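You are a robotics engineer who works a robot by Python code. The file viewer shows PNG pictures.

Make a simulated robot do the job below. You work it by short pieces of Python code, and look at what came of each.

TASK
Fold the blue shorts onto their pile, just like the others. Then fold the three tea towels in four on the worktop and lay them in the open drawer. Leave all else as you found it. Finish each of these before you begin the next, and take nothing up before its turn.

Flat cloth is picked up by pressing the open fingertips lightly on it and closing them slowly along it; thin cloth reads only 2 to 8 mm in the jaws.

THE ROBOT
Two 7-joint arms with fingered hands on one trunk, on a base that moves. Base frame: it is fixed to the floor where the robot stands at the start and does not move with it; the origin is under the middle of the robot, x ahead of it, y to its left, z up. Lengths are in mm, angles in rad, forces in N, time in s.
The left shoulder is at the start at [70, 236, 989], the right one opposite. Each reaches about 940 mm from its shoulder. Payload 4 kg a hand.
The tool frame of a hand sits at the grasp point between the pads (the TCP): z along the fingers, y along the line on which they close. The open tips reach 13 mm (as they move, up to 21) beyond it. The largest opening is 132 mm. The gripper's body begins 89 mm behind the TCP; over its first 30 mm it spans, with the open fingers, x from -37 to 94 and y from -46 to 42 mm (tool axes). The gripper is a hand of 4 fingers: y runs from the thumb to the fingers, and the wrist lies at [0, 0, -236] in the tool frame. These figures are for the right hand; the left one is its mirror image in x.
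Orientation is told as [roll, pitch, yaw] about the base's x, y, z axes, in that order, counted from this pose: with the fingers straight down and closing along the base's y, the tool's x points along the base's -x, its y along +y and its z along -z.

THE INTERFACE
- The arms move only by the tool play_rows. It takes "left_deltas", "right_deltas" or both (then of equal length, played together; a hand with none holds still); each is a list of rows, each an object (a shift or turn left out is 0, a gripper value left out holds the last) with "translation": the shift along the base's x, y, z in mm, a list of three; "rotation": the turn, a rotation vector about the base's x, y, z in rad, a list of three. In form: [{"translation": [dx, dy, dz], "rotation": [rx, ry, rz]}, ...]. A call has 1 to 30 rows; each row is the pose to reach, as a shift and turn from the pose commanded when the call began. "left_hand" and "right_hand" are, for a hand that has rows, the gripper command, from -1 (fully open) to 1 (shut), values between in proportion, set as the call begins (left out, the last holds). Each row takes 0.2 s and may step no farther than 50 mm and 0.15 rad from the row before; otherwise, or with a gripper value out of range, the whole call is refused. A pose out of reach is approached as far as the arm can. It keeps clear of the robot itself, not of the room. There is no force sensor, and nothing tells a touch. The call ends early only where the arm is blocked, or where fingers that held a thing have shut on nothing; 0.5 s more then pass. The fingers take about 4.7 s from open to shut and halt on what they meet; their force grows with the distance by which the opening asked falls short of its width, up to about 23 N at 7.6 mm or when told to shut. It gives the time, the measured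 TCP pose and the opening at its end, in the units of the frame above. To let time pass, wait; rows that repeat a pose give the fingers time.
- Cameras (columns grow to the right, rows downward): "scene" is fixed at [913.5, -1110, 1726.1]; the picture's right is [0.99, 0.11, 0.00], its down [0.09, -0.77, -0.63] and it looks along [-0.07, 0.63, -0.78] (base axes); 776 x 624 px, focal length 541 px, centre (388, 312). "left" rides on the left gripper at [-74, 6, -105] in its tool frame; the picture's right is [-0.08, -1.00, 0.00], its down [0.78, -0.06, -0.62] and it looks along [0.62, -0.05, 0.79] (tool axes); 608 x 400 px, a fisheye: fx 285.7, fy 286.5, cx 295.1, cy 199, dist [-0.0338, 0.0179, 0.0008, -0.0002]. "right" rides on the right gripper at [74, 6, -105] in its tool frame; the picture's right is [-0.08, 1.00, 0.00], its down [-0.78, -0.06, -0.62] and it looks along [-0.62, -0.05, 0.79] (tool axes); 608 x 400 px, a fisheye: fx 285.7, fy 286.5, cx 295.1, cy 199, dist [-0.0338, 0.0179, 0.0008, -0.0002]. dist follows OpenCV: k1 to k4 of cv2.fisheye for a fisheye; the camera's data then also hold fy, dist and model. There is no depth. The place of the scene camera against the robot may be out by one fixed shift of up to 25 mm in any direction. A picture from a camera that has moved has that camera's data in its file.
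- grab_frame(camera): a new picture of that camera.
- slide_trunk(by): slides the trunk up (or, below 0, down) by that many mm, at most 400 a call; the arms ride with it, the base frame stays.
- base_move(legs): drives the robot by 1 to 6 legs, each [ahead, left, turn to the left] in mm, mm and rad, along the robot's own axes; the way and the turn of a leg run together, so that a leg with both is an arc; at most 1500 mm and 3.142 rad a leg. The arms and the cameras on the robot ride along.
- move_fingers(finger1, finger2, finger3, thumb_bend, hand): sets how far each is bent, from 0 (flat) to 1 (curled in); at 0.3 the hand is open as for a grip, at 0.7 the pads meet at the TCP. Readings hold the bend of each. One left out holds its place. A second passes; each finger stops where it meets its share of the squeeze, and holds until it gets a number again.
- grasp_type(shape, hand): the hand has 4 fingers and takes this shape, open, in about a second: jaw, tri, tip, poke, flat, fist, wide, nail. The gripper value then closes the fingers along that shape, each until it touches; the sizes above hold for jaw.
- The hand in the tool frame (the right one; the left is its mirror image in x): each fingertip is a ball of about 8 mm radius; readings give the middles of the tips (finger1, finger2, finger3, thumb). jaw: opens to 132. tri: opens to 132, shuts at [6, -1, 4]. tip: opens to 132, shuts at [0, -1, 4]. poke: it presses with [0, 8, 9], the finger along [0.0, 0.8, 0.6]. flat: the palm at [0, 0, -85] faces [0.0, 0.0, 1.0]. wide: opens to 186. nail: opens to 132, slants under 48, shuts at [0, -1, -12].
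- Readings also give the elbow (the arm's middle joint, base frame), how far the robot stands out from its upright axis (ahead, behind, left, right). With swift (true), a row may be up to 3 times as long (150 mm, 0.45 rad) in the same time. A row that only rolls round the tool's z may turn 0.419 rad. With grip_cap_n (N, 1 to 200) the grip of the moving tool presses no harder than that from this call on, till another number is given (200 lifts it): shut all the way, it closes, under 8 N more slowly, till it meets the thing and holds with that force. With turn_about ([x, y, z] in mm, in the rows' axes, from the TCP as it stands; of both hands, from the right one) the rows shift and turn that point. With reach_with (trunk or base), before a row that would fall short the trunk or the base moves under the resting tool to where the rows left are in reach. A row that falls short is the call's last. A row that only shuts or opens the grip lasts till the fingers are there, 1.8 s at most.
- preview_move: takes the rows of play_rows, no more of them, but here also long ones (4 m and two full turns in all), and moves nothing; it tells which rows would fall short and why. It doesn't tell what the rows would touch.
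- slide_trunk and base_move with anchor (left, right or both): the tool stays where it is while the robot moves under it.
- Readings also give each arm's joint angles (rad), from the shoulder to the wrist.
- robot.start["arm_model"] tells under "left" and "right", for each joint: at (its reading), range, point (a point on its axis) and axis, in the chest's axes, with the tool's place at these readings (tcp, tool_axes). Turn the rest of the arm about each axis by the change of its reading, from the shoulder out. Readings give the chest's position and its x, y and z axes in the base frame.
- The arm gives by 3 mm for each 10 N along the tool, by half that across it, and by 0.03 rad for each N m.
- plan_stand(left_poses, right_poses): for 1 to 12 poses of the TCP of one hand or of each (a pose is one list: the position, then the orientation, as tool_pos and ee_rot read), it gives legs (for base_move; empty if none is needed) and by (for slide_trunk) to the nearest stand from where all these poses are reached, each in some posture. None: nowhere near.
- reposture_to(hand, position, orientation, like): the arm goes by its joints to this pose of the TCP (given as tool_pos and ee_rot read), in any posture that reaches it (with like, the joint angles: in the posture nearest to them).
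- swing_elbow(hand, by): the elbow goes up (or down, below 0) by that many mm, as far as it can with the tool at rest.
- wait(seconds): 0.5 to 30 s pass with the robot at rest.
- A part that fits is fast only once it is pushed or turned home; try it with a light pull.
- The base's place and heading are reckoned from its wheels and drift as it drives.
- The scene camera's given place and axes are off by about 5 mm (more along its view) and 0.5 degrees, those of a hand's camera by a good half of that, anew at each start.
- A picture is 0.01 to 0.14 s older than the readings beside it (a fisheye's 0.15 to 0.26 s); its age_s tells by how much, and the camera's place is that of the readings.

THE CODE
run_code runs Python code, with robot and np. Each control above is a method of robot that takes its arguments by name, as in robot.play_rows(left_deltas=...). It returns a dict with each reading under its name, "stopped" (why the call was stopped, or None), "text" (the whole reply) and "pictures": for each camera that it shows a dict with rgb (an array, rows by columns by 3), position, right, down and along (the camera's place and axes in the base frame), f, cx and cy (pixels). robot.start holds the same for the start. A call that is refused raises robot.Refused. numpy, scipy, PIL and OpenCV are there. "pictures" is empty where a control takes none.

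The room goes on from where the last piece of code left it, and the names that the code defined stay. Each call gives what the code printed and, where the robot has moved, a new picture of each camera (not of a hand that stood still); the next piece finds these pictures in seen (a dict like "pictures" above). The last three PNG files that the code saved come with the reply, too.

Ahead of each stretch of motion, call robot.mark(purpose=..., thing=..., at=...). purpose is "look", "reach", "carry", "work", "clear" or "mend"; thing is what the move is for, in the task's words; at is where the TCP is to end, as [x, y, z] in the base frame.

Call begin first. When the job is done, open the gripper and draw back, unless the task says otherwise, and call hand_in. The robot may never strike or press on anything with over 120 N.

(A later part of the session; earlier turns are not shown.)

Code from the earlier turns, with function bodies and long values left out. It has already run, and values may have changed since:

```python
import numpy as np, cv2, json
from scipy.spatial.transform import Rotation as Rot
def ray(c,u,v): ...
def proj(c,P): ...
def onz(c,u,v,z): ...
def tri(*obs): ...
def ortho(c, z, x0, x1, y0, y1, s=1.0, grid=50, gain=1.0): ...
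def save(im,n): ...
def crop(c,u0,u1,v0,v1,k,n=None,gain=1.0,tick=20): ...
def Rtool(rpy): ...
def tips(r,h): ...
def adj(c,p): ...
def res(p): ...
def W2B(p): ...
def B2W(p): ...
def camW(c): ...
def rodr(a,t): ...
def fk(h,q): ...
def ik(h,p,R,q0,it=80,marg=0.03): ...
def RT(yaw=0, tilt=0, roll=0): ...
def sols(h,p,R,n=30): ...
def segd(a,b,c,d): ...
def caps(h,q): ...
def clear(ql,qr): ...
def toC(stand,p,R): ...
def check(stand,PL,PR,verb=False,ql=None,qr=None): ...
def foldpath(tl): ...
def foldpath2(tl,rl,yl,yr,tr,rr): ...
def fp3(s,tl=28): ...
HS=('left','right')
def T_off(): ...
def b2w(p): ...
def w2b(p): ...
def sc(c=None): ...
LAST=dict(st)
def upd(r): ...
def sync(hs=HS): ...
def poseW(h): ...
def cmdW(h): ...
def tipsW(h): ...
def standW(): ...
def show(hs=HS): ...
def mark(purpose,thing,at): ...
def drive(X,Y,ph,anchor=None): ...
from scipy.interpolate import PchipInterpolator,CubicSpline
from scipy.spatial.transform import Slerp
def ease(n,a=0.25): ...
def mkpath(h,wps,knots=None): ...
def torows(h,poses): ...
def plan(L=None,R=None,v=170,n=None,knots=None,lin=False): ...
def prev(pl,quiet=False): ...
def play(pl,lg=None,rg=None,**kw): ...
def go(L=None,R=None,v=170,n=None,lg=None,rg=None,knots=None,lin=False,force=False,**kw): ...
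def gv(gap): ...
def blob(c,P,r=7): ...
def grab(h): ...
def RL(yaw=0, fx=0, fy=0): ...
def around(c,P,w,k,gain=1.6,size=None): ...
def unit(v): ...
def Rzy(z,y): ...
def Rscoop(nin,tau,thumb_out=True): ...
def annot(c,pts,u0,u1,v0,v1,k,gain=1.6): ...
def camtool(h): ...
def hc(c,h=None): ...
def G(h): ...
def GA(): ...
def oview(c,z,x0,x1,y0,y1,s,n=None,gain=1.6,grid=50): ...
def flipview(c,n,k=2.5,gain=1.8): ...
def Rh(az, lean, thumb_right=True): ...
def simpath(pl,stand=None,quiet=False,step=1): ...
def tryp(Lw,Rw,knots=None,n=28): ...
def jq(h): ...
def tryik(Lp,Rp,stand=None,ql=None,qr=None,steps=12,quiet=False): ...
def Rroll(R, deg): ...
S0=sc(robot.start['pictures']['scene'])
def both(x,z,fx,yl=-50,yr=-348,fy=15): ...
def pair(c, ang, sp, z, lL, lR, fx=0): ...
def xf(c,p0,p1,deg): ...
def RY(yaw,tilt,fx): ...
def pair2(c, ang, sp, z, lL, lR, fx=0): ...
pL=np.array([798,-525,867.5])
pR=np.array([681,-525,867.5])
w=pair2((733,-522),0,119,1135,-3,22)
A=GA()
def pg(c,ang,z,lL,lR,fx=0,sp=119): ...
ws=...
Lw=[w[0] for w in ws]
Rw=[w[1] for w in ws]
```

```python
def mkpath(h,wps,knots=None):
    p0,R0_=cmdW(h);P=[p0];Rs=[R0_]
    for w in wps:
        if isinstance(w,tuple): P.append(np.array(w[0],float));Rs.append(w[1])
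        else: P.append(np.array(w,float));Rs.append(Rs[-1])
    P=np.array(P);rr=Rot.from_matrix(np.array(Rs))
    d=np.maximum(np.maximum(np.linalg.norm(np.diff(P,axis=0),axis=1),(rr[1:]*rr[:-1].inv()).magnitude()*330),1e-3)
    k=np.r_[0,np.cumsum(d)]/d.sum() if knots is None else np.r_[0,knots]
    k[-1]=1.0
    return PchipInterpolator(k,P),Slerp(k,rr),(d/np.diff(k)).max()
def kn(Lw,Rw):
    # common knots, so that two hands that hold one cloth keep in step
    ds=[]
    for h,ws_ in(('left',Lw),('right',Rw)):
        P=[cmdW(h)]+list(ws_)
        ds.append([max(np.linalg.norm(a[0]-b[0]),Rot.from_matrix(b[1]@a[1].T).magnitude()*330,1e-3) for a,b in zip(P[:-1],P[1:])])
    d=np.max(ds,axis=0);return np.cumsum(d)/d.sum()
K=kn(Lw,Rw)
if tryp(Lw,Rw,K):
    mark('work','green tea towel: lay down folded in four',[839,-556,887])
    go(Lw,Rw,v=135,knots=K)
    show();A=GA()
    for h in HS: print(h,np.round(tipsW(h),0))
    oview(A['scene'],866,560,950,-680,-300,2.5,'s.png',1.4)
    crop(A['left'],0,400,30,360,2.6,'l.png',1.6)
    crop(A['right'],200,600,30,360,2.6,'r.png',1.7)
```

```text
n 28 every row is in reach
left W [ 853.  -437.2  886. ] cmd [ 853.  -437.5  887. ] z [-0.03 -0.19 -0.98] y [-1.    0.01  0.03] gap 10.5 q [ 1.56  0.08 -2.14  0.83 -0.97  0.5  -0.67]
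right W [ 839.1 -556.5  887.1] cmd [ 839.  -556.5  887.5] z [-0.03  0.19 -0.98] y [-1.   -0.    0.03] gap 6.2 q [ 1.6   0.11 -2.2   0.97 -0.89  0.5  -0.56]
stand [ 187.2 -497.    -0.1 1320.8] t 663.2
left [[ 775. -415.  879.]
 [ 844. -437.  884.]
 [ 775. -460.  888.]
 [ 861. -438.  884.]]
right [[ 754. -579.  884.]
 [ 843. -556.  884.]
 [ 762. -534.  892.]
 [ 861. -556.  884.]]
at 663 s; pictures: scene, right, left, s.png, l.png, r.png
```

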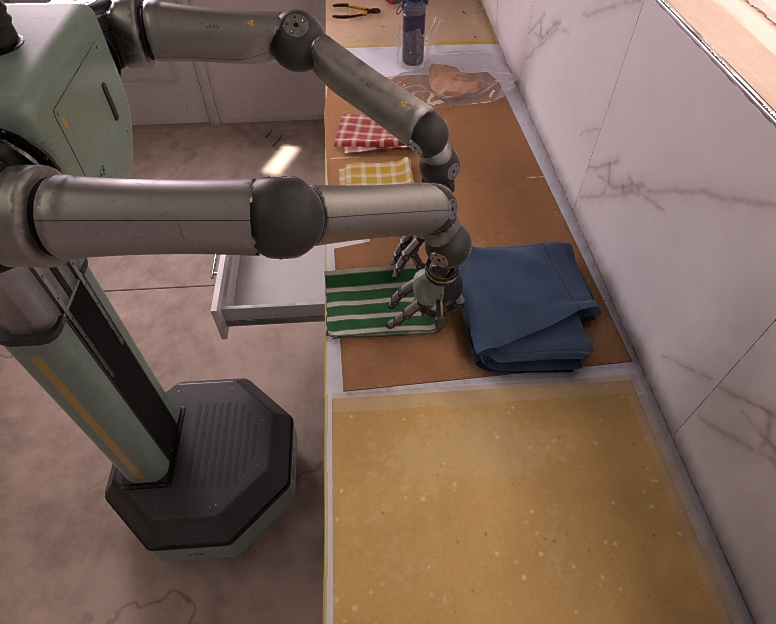

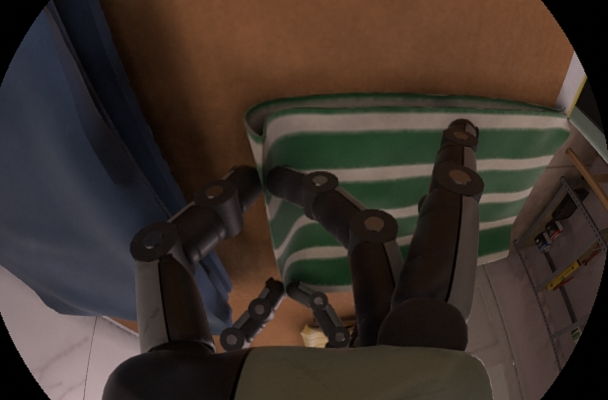

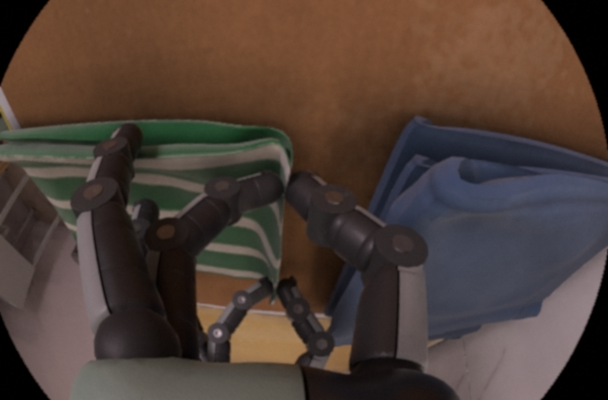

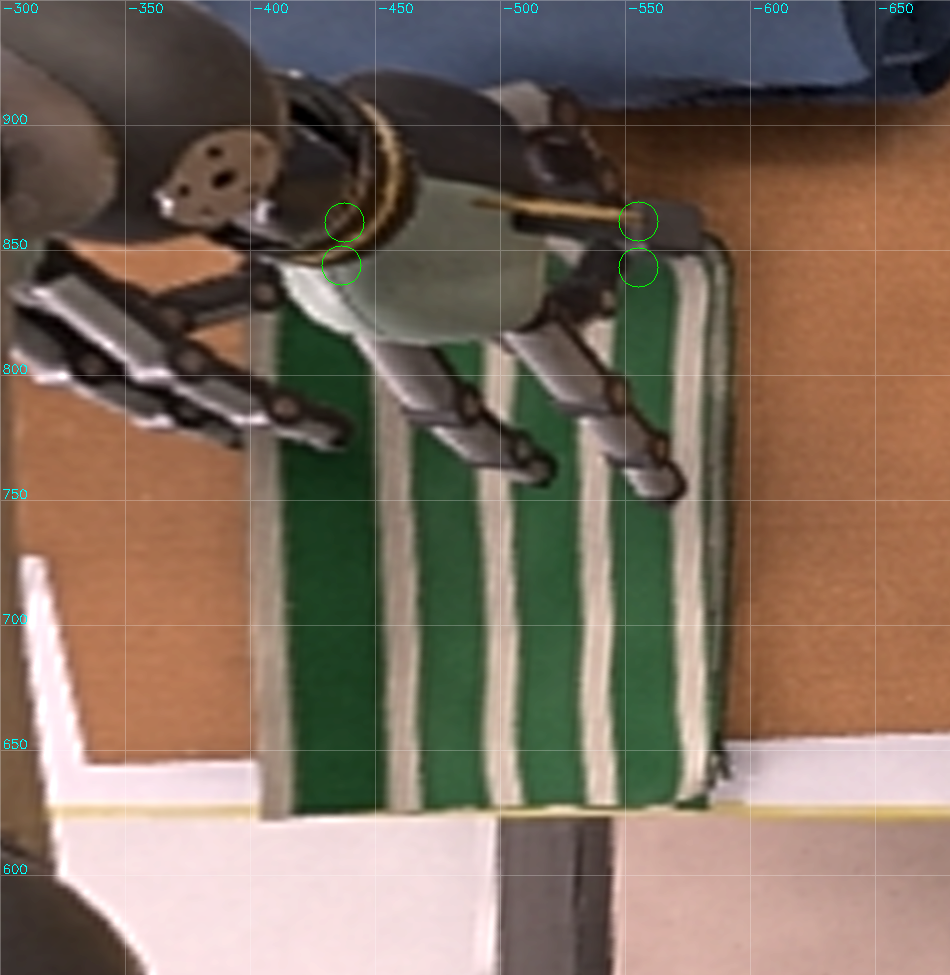

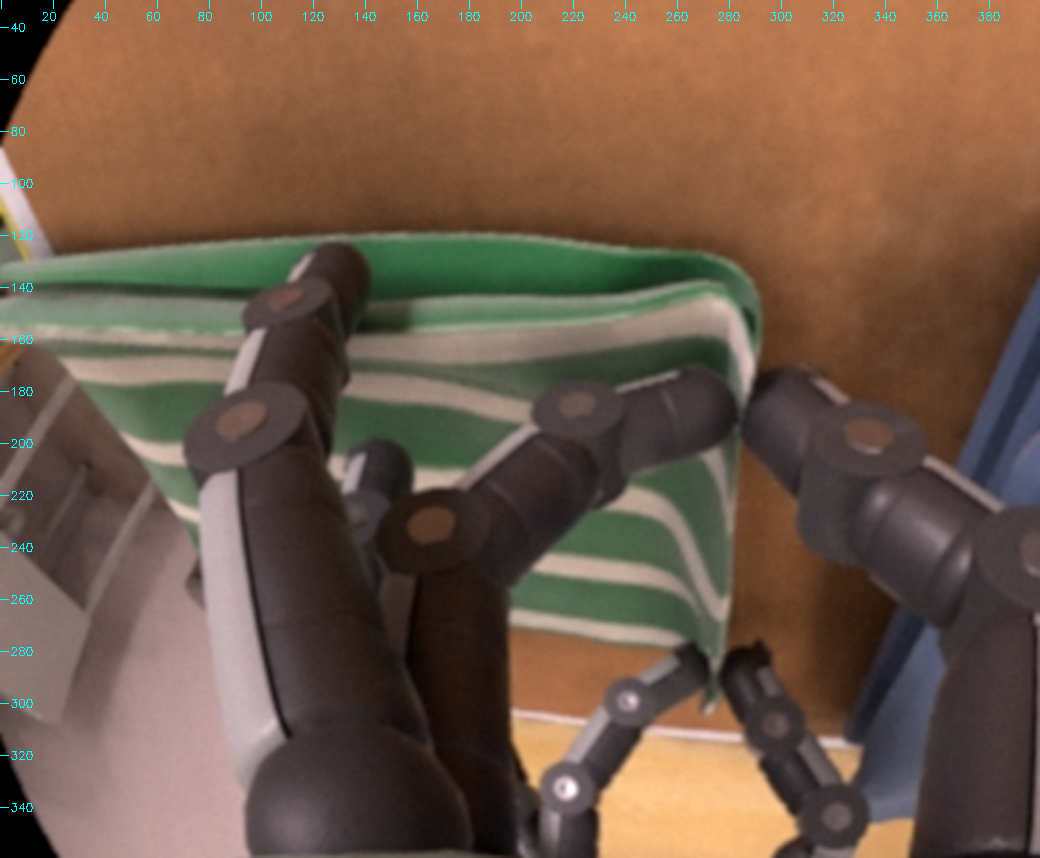

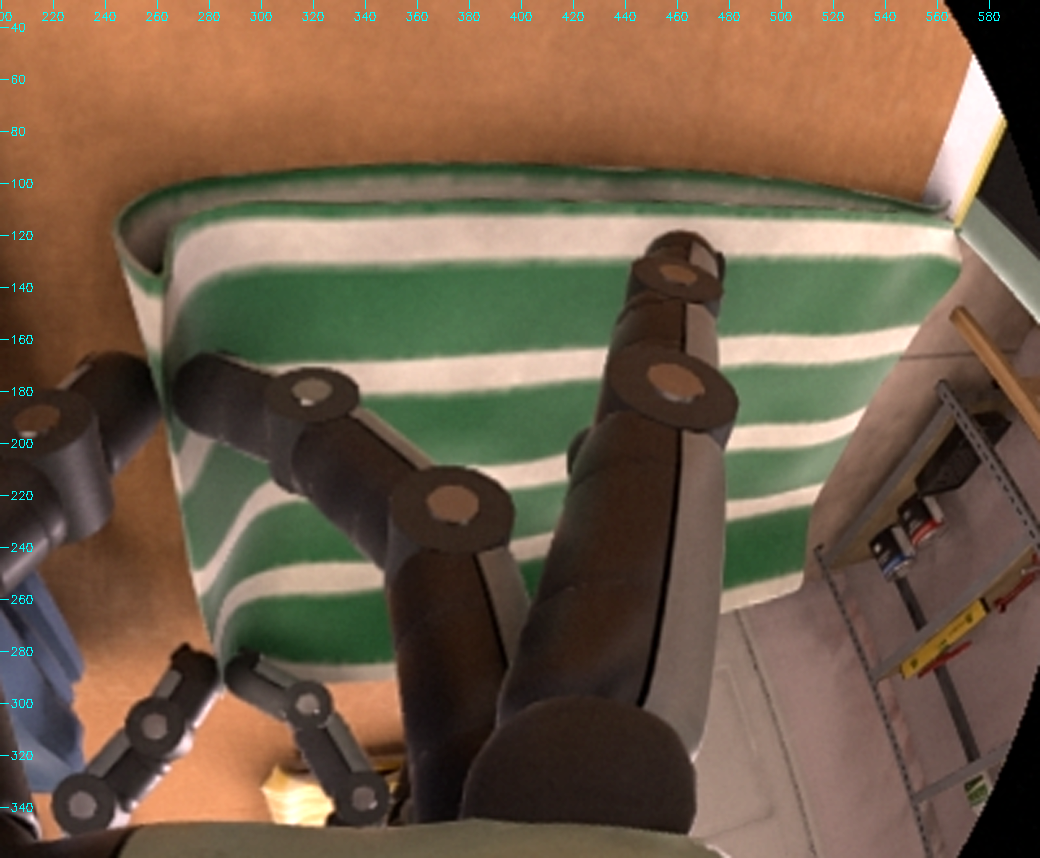

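```python
def inTool(h,c,u,v,x):
    p,R=poseW(h);o,d=ray(c,u,v);o=R.T@(o-p);d=R.T@d;t=(x-o[0])/d[0];return (o+d*t).round(0)
for uv in[(337,197),(402,244),(427,244)]: print('L thumb',inTool('left',A['left'],*uv,-12))
for uv in[(213,192),(152,241),(130,241)]: print('R thumb',inTool('right',A['right'],*uv,12))
crop(A['left'],330,608,90,340,3.6,'l.png',1.8)
crop(A['right'],0,280,0,340,3,'r.png',2.2)
# pile's front outline from the two hand cameras and the scene
for a,b in[((418,119),(456,259))]: print(tri((A['left'],*a),(A['scene'],*b)))
```

```text
L thumb [-12. -22. -18.]
L thumb [-12. -43. -43.]
L thumb [-12. -53. -42.]
R thumb [ 12. -32. -18.]
R thumb [ 12. -50. -46.]
R thumb [ 12. -61. -46.]
(array([ 913.5, -398. ,  873. ]), [3.1, 3.1])
at 663 s; pictures: l.png, r.png
```

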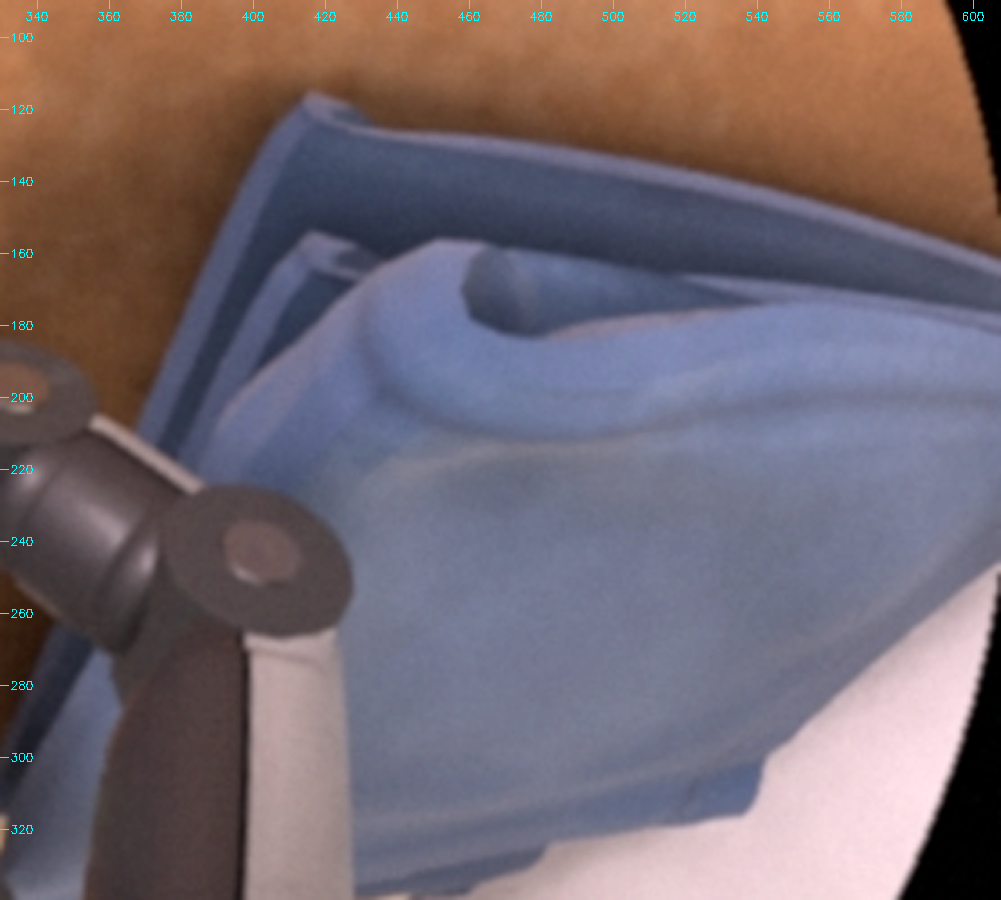

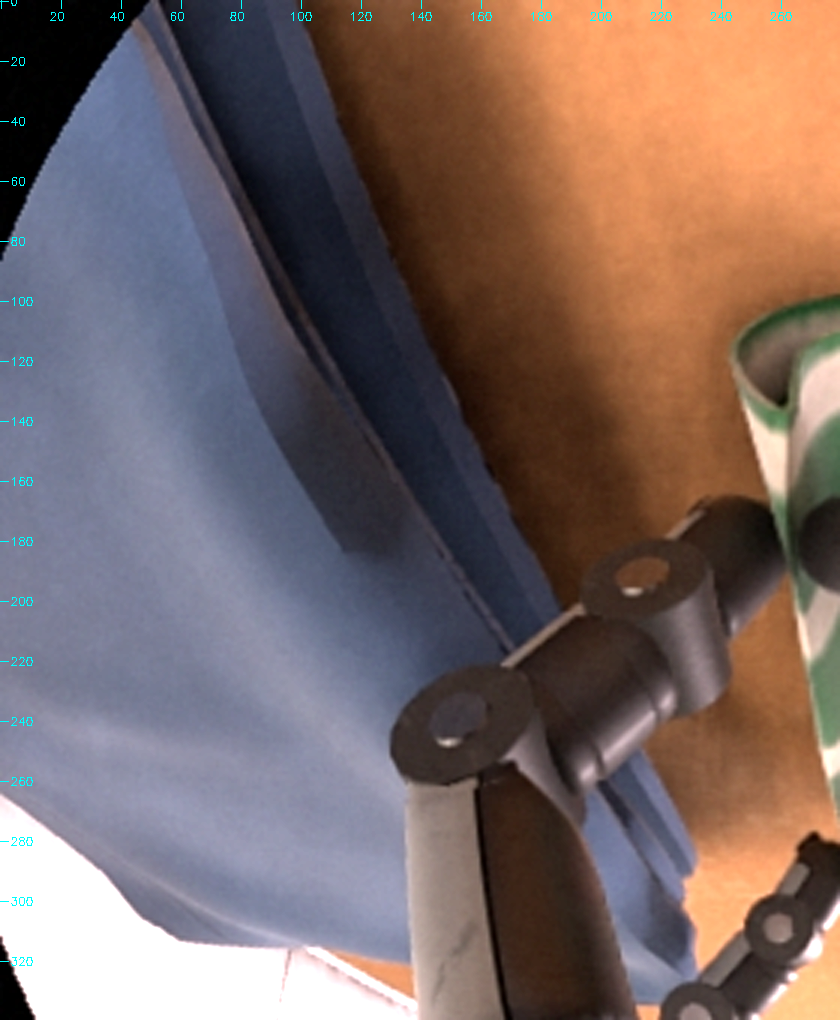

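```python
mark('clear','green tea towel',[839,-556,925])
l0,r0=cmdW('left'),cmdW('right')
go([(l0[0]+[3,0,-5],l0[1])],[(r0[0]+[12,0,-5],r0[1])],n=5,lg=gv(24),rg=gv(24))
go([(l0[0]+[4,4,45],l0[1])],[(r0[0]+[12,-3,45],r0[1])],n=4)
Rpush=Rot.from_euler('x',-10,degrees=True).as_matrix()@RT(0,12)
if Rpush[2,1]<0: Rpush=Rot.from_euler('x',10,degrees=True).as_matrix()@RT(0,12)
print(Rpush.round(2))
mark('mend','cardboard on the worktop: push it back',[900,-85,895])
Lw=[(np.array([860,-330,965.]),RL(65,4,-8)),(np.array([890,-150,940.]),RL(15,10,2)),(np.array([897,-85,895.]),Rpush)]
print(tryp(Lw+[np.array([897,-85,865.]),np.array([935,-85,865.])],None))
go(Lw,None,v=200,lg=gv(6))
show();A=GA()
print(tipsW('left').round())
a=ortho(S0,855,600,1260,-760,520,0.8,grid=50,gain=1.4);b=ortho(A['scene'],855,600,1260,-760,520,0.8,grid=50,gain=1.4)
save(np.vstack([a,b]),'s.png')
crop(A['right'],130,520,30,360,2.6,'r.png',1.7)
```

```text
[[-0.98  0.    0.21]
 [ 0.04  0.98  0.17]
 [-0.2   0.17 -0.96]]
n 28 every row is in reach
True
left W [896.9 -83.1 893.1] cmd [897. -85. 895.] z [ 0.21  0.17 -0.96] y [0.01 0.98 0.17] gap 6.2 q [ 1.63  0.53 -2.29  0.95 -0.91  0.17 -2.61]
right W [ 851.2 -558.9  931.6] cmd [ 851.  -559.5  932.5] z [-0.03  0.19 -0.98] y [-1.   -0.    0.03] gap 25.4 q [ 1.68  0.12 -2.2   0.97 -0.94  0.56 -0.57]
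stand [ 187.2 -497.    -0.1 1319.5] t 669.7
[[918.  15. 928.]
 [899. -73. 890.]
 [872.  17. 919.]
 [898. -95. 888.]]
at 670 s; pictures: scene, right, left, s.png, r.png
```

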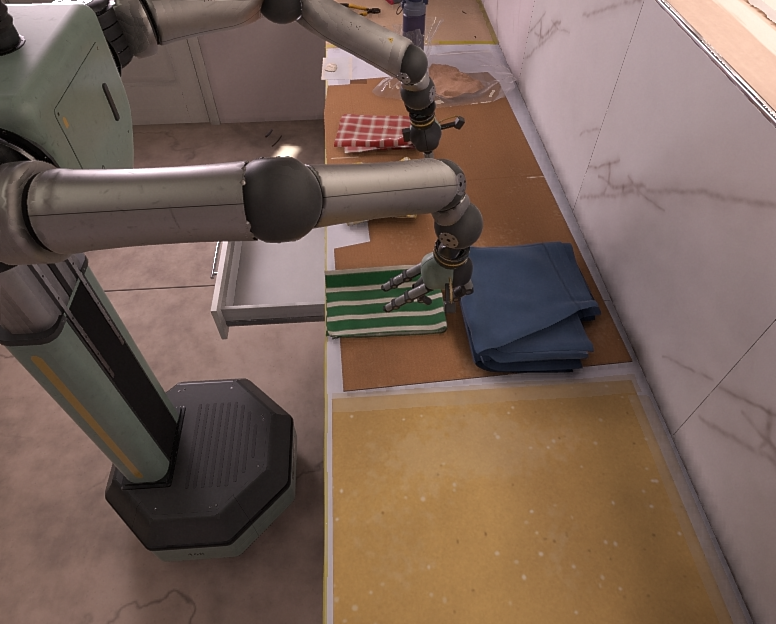

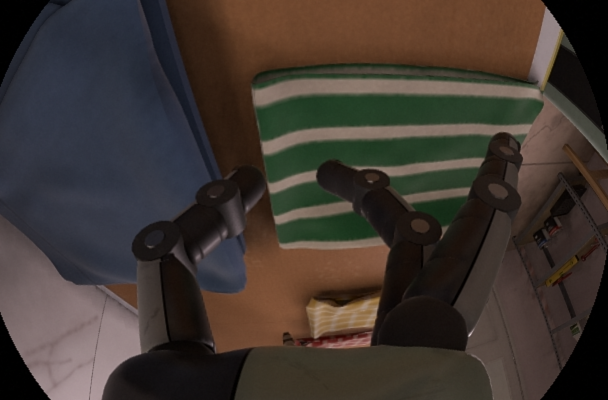

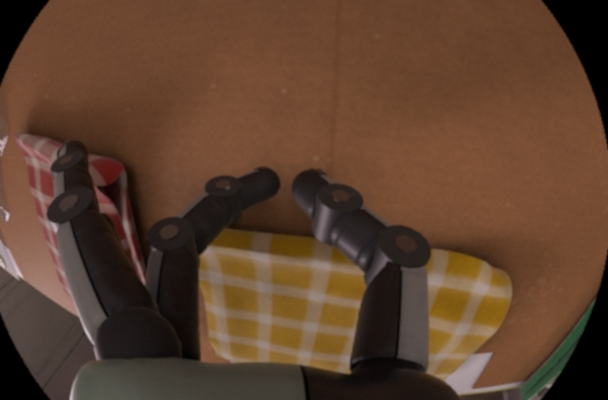

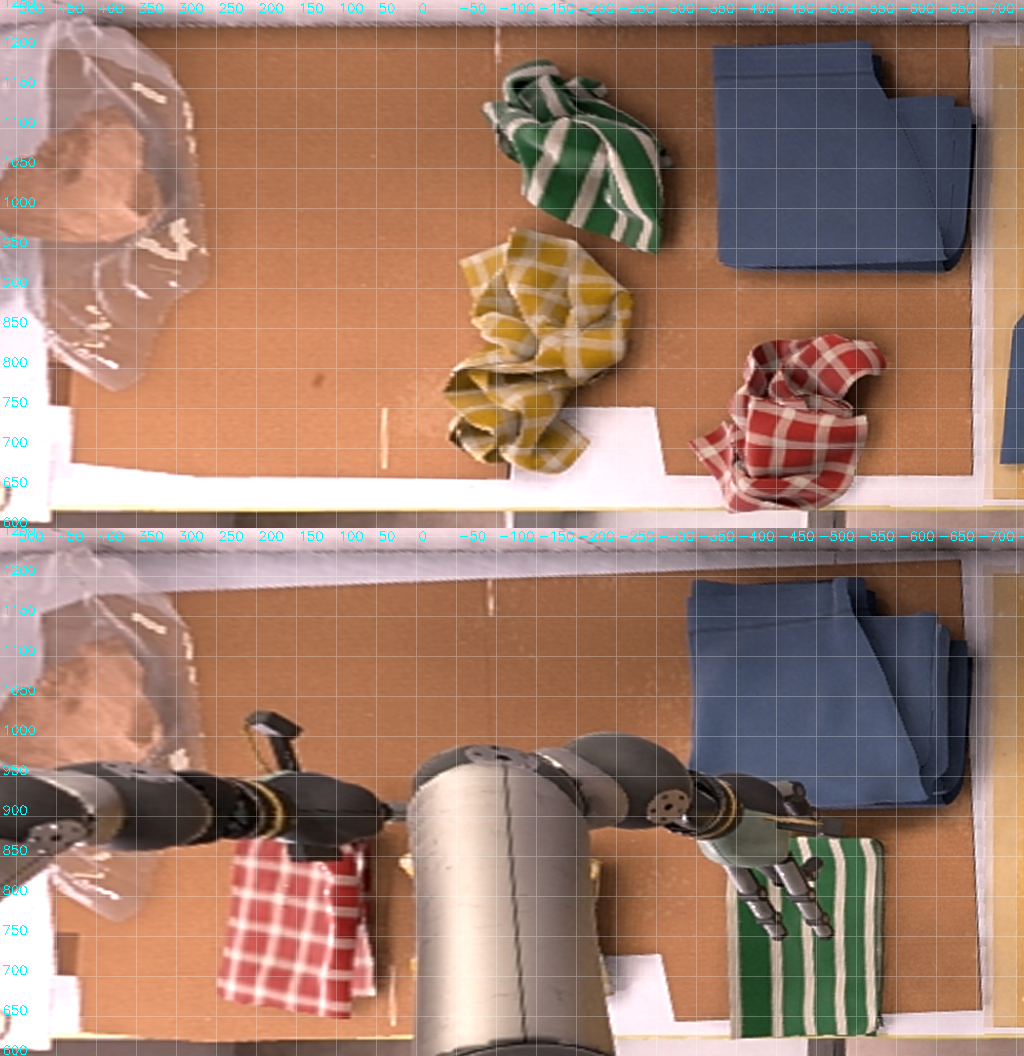

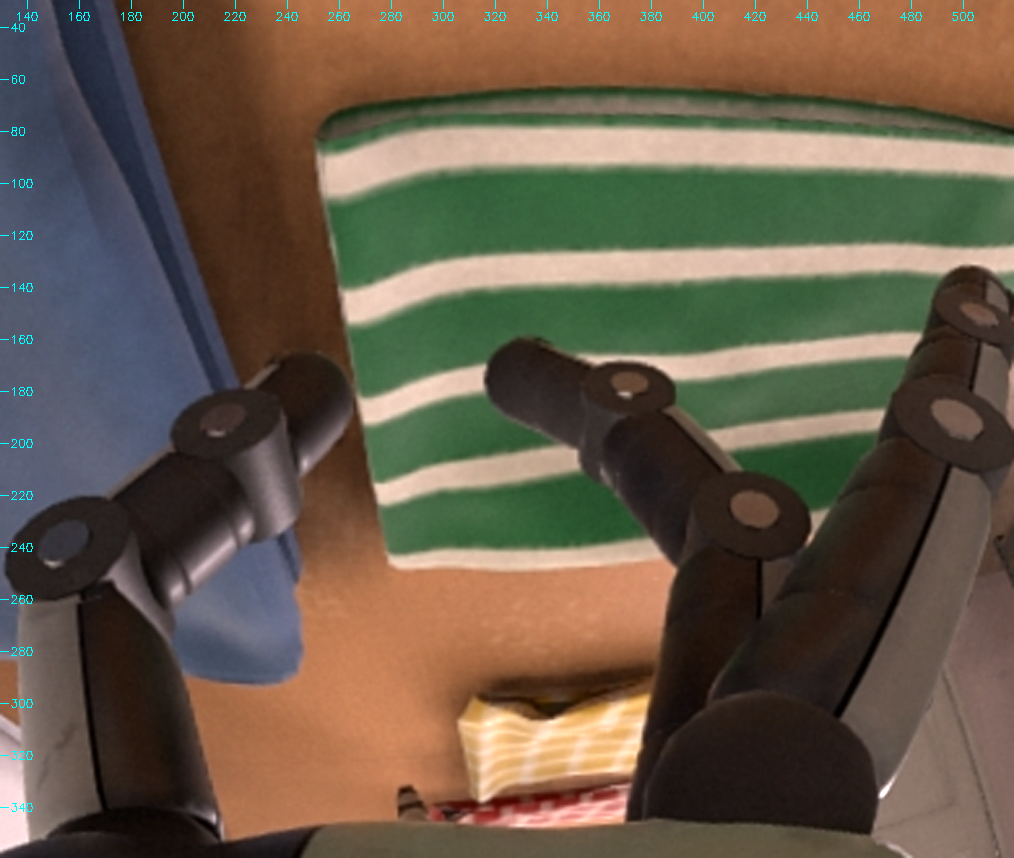

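```python
p=np.array([897,-85,865.])
mark('mend','cardboard on the worktop: push it back',p+[35,3,0])
go([p+[0,0,10],p],None,n=4)
print(poseW('left')[0].round(1));c0=G('left')
go([p+[35,3,0]],None,n=8)
print(poseW('left')[0].round(1))
A=GA()
a=ortho(S0,855,600,1260,-760,520,0.8,grid=50,gain=1.4);b=ortho(A['scene'],855,600,1260,-760,520,0.8,grid=50,gain=1.4)
save(np.vstack([a,b]),'s.png')
```

```text
[897.  -86.3 869.7]
[932.6 -79.8 871.9]
at 673 s; pictures: scene, left, s.png
```

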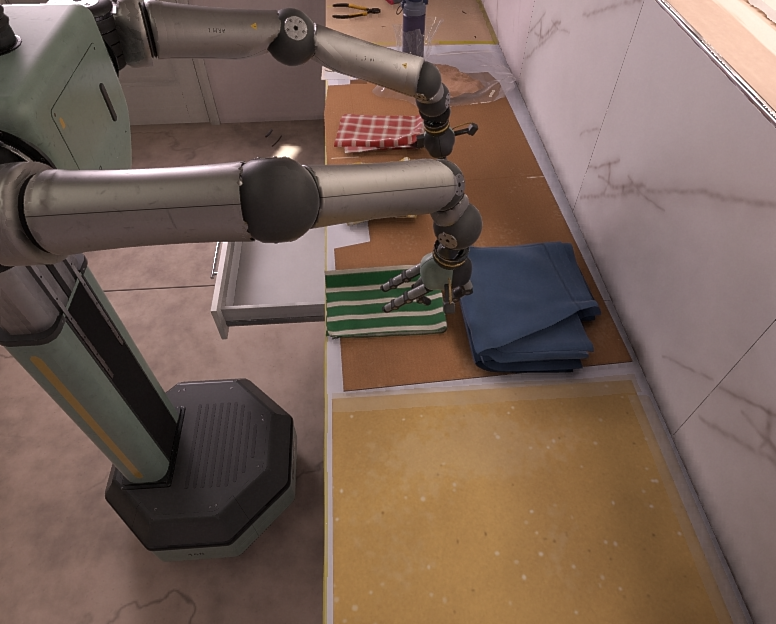

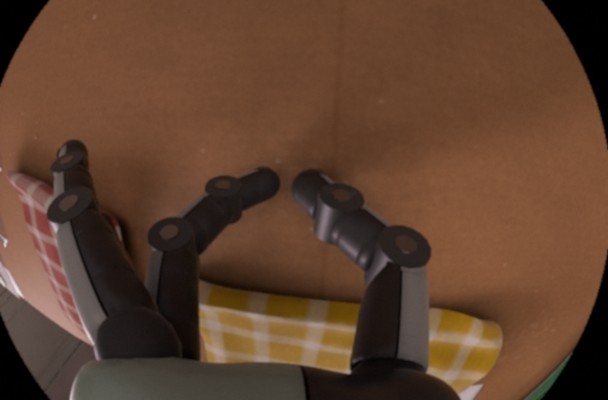

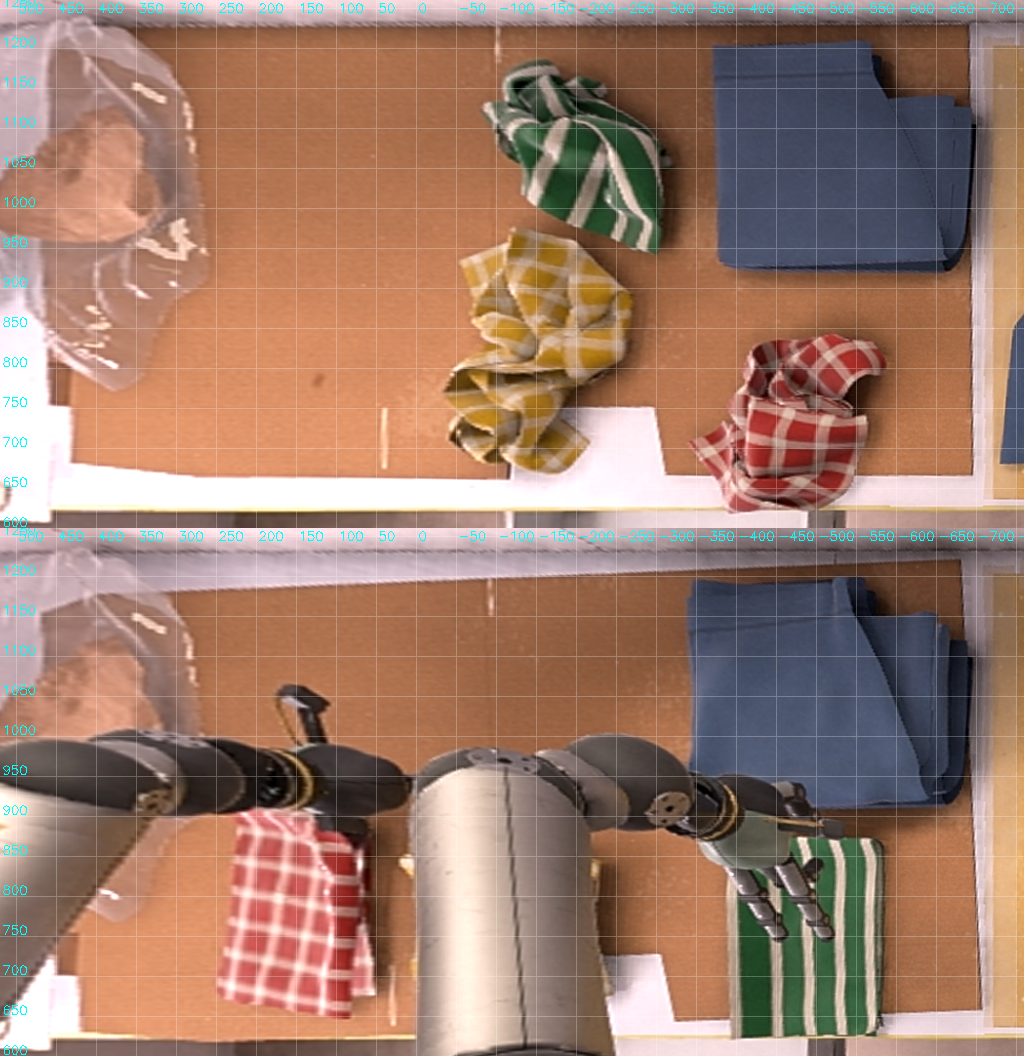

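```python
show(['left']);print(tipsW('left').round(1),LAST['left_bend'])
crop(c0,200,420,90,260,4,'l0.png',1.8);crop(A['left'],200,420,90,260,4,'l1.png',1.8)
print(LAST['text'][:600])
```

```text
left W [932.6 -79.8 871.9] cmd [932. -82. 865.] z [ 0.21  0.16 -0.96] y [0.01 0.99 0.17] gap 5.9 q [ 1.48  0.32 -2.37  0.5  -0.86  0.41 -2.68]
stand [ 187.2 -497.    -0.1 1319.6] t 673.1
[[953.3  18.9 906.6]
 [934.5 -69.4 868.8]
 [907.8  20.3 897. ]
 [933.3 -92.2 866.8]] [0.01, 0.69, 0.0, 0.68]
clock: 0.0
left_tool_pos: [435.0, 213.3, 1056.7]
left_ee_rot: [0.004, -0.002, -0.002]
left_finger_gap: 131.8
left_shape: jaw
left_bend: [0.3, 0.3, 0.3, 0.3]
left_fingertips: [[-22.7, 73.7, 5.5], [-0.2, 74.2, 6.1], [23.3, 73.2, 5.8], [0.0, -75.9, 4.4]]
left_joint angles: [2.939, 0.368, -2.417, 1.709, -1.461, 1.155, -2.318]
left_elbow: [159.9, 340.9, 1308.8]
right_tool_pos: [437.2, -206.8, 1045.1]
right_ee_rot: [0.002, -0.004, 0.004]
right_finger_gap: 132.0
right_shape: jaw
right_bend: [0.3, 0.3, 0.3, 0.3]
right_fingertips: [[22.5, 74.1, 5.5], [-0.3, 73.7, 5.3], [-22.7, 75.0, 4.9], [0.7, -74.9,
at 673 s; pictures: l0.png, l1.png
```

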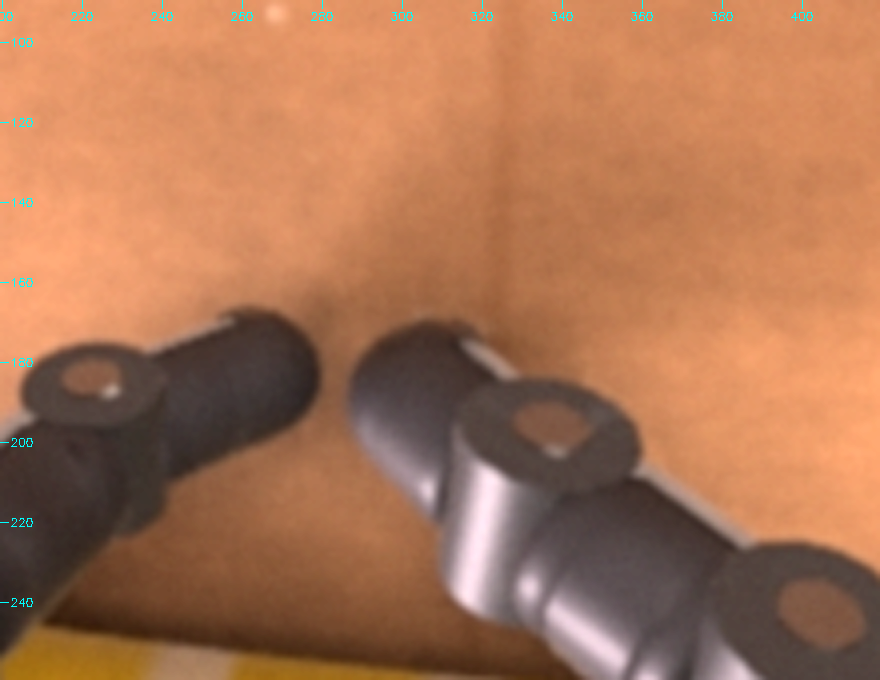

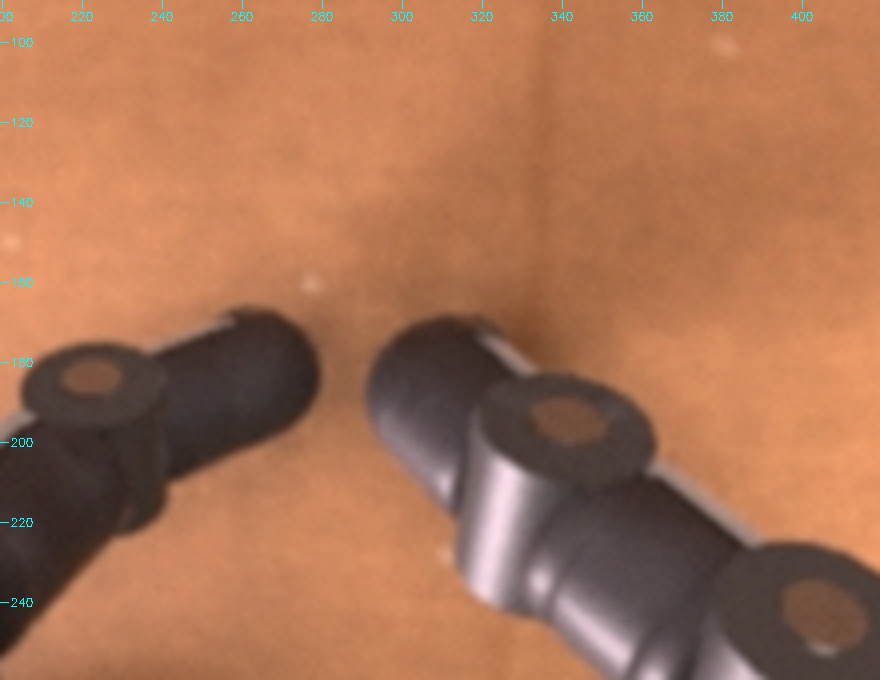

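```python
mark('reach','green tea towel: its fold',[850,-440,915])
Lw=[(np.array([930,-82,900.]),Rpush),(np.array([890,-230,960.]),RL(40,8,-3)),(np.array([855,-400,955.]),RY(85,-10,0)),(np.array([851,-438,925.]),RY(90,-10,0))]
go(Lw,None,v=200,lg=gv(30))
show();A=GA()
oview(A['scene'],868,760,950,-640,-360,4,'s.png',1.4)
oview(A['left'],868,760,950,-640,-360,4,'l.png',1.6)
oview(A['right'],868,760,950,-640,-360,4,'r.png',1.7)
```

```text
left W [ 850.6 -437.2  923.3] cmd [ 851. -438.  925.] z [-0.   -0.18 -0.98] y [-1.  0.  0.] gap 30.8 q [ 1.52  0.14 -1.83  0.87 -1.21  0.26 -0.8 ]
right W [ 851.2 -560.2  931.5] cmd [ 851.  -559.5  932.5] z [-0.03  0.19 -0.98] y [-1.   -0.    0.03] gap 25.4 q [ 1.68  0.12 -2.2   0.97 -0.94  0.56 -0.57]
stand [ 187.2 -497.    -0.1 1320.7] t 677.1
at 677 s; pictures: scene, left, s.png, l.png, r.png
```

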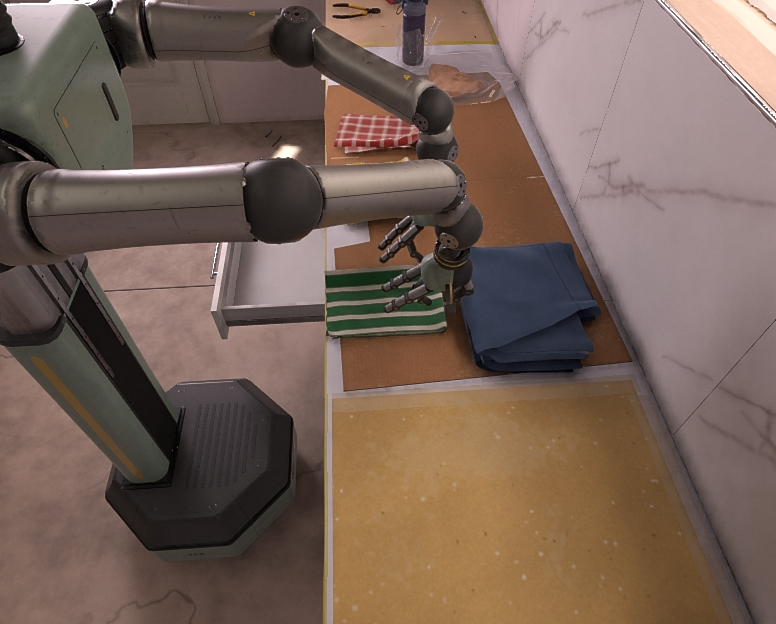

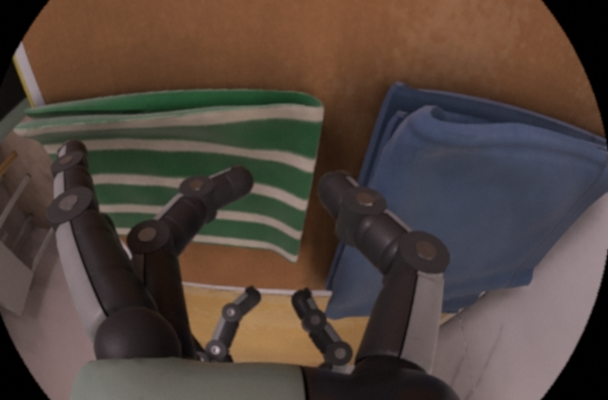

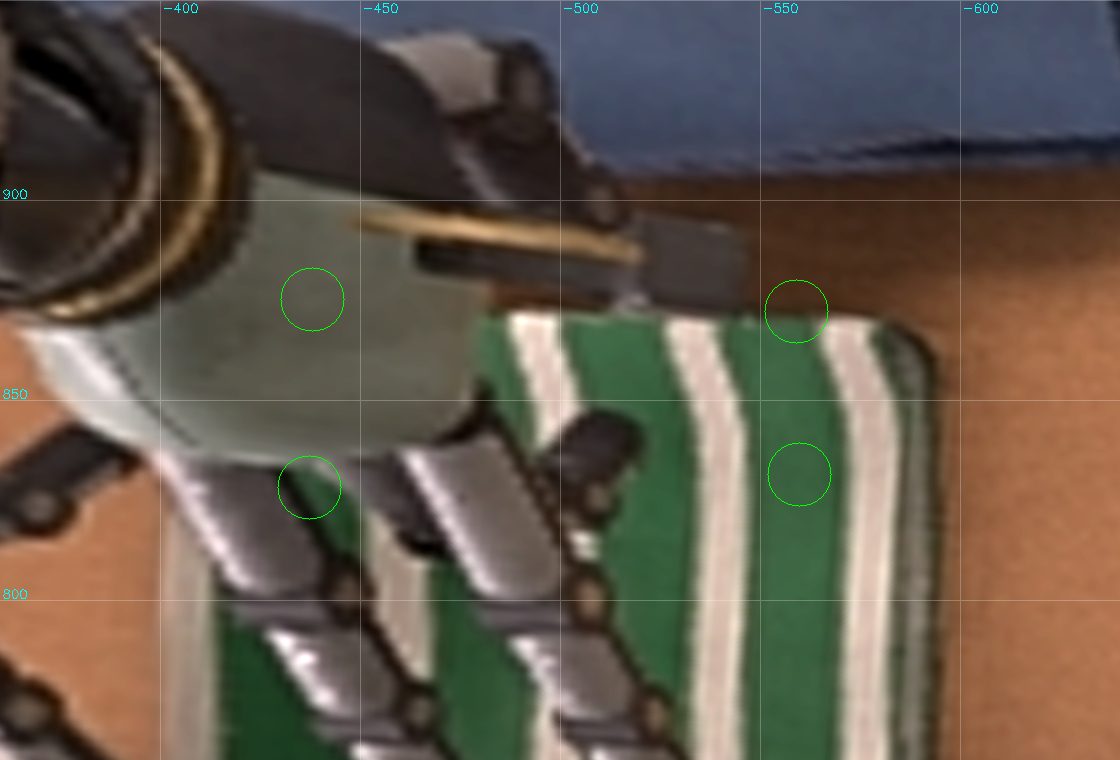

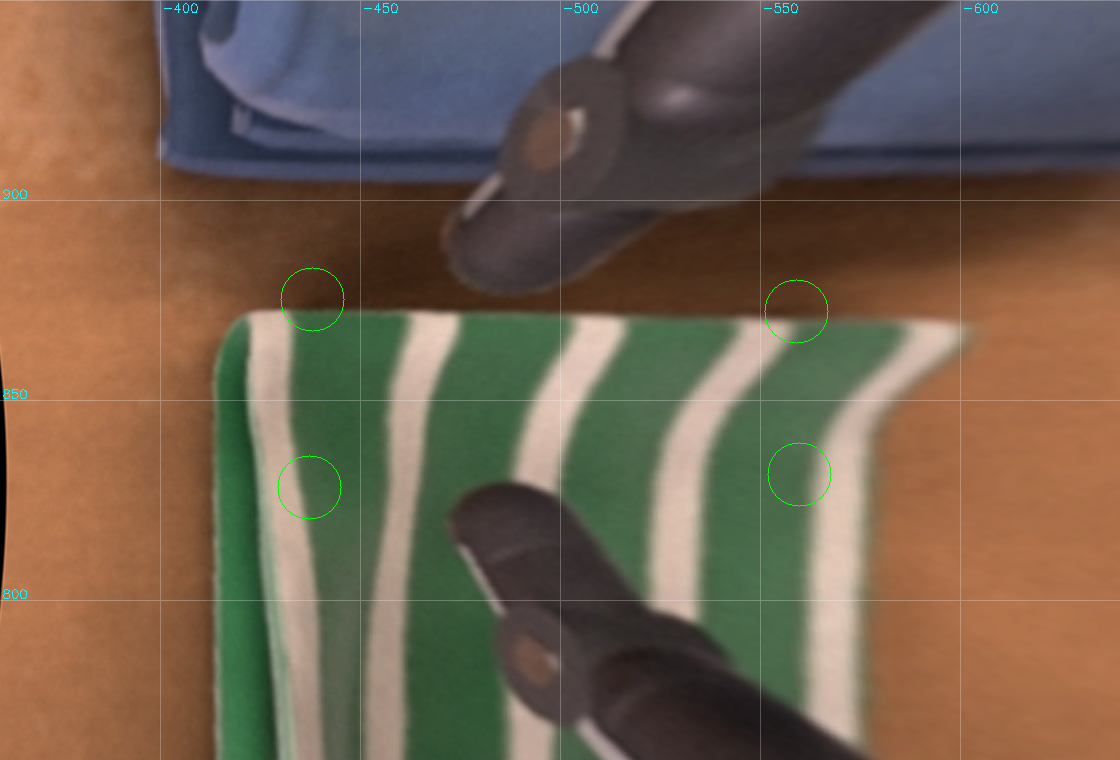

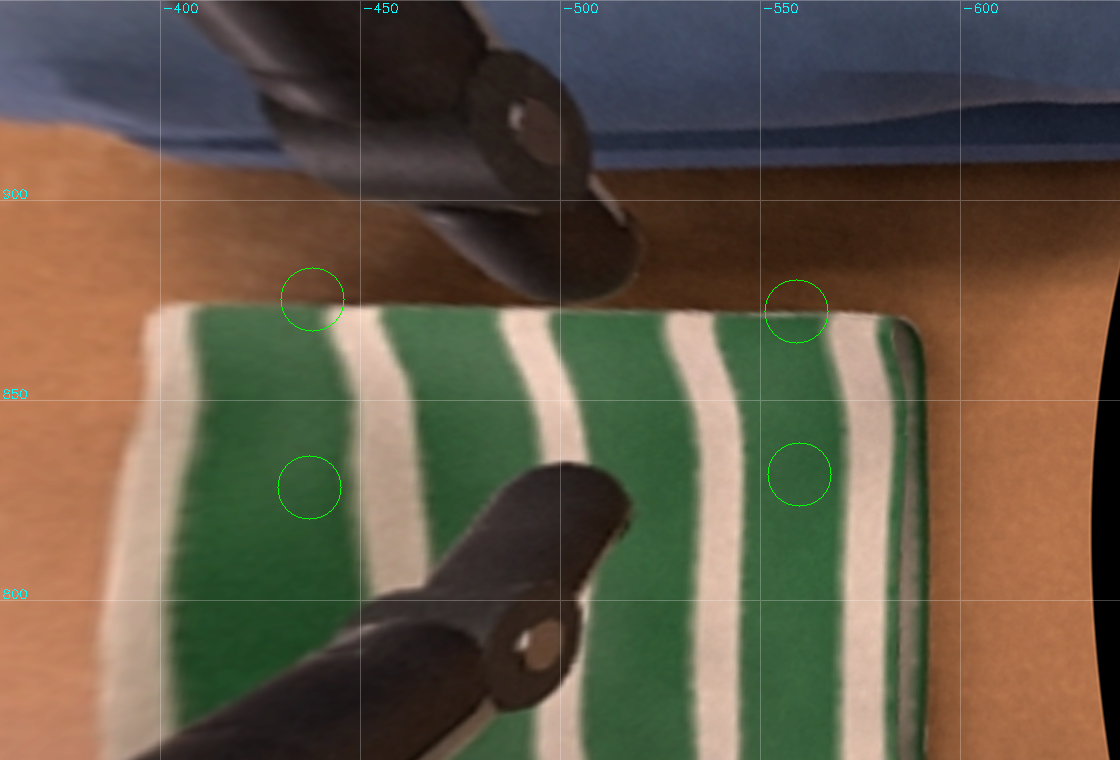

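```python
RLg,RRg=RY(90,-7,4),RY(90,7,4)
Lw=[(np.array([860,-441,900.]),RLg),(np.array([859,-441,884.]),RLg),(np.array([852,-441,873.]),RLg)]
Rw=[(np.array([858,-552,900.]),RRg),(np.array([857,-552,884.]),RRg),(np.array([850,-552,873.]),RRg)]
mark('reach','green tea towel: its fold',[850,-552,873])
go(Lw,Rw,n=7,lg=gv(25),rg=gv(25),knots=[.45,.7,1])
print(poseW('left')[0].round(1),poseW('right')[0].round(1));B=GA()
go([Lw[-1]],[Rw[-1]],n=7,lg=1,rg=1)
show();A=GA()
for h in HS: print(h,np.round(tipsW(h),0))
save(np.vstack([crop(B['left'],150,450,80,280,3,None,1.7),crop(A['left'],150,450,80,280,3,None,1.7)]),'l.png')
save(np.vstack([crop(B['right'],130,430,80,280,3,None,1.8),crop(A['right'],130,430,80,280,3,None,1.8)]),'r.png')
```

```text
[ 851.8 -439.8  872.8] [ 850.5 -552.3  874.4]
left W [ 850.8 -440.2  873.4] cmd [ 852. -441.  873.] z [ 0.07 -0.12 -0.99] y [-1.    0.   -0.07] gap 0.8 q [ 1.45  0.13 -1.86  0.88 -1.12  0.14 -0.77]
right W [ 848.4 -552.2  874. ] cmd [ 850. -552.  873.] z [ 0.06  0.13 -0.99] y [-1.   -0.   -0.06] gap 8.1 q [ 1.59  0.08 -2.21  0.99 -0.88  0.36 -0.53]
stand [ 187.2 -497.    -0.1 1320.8] t 682.2
left [[ 771. -417.  863.]
 [ 845. -441.  867.]
 [ 768. -463.  868.]
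 [ 862. -440.  871.]]
right [[ 761. -576.  867.]
 [ 841. -552.  871.]
 [ 766. -530.  871.]
 [ 859. -553.  872.]]
at 682 s; pictures: scene, right, left, l.png, r.png
```

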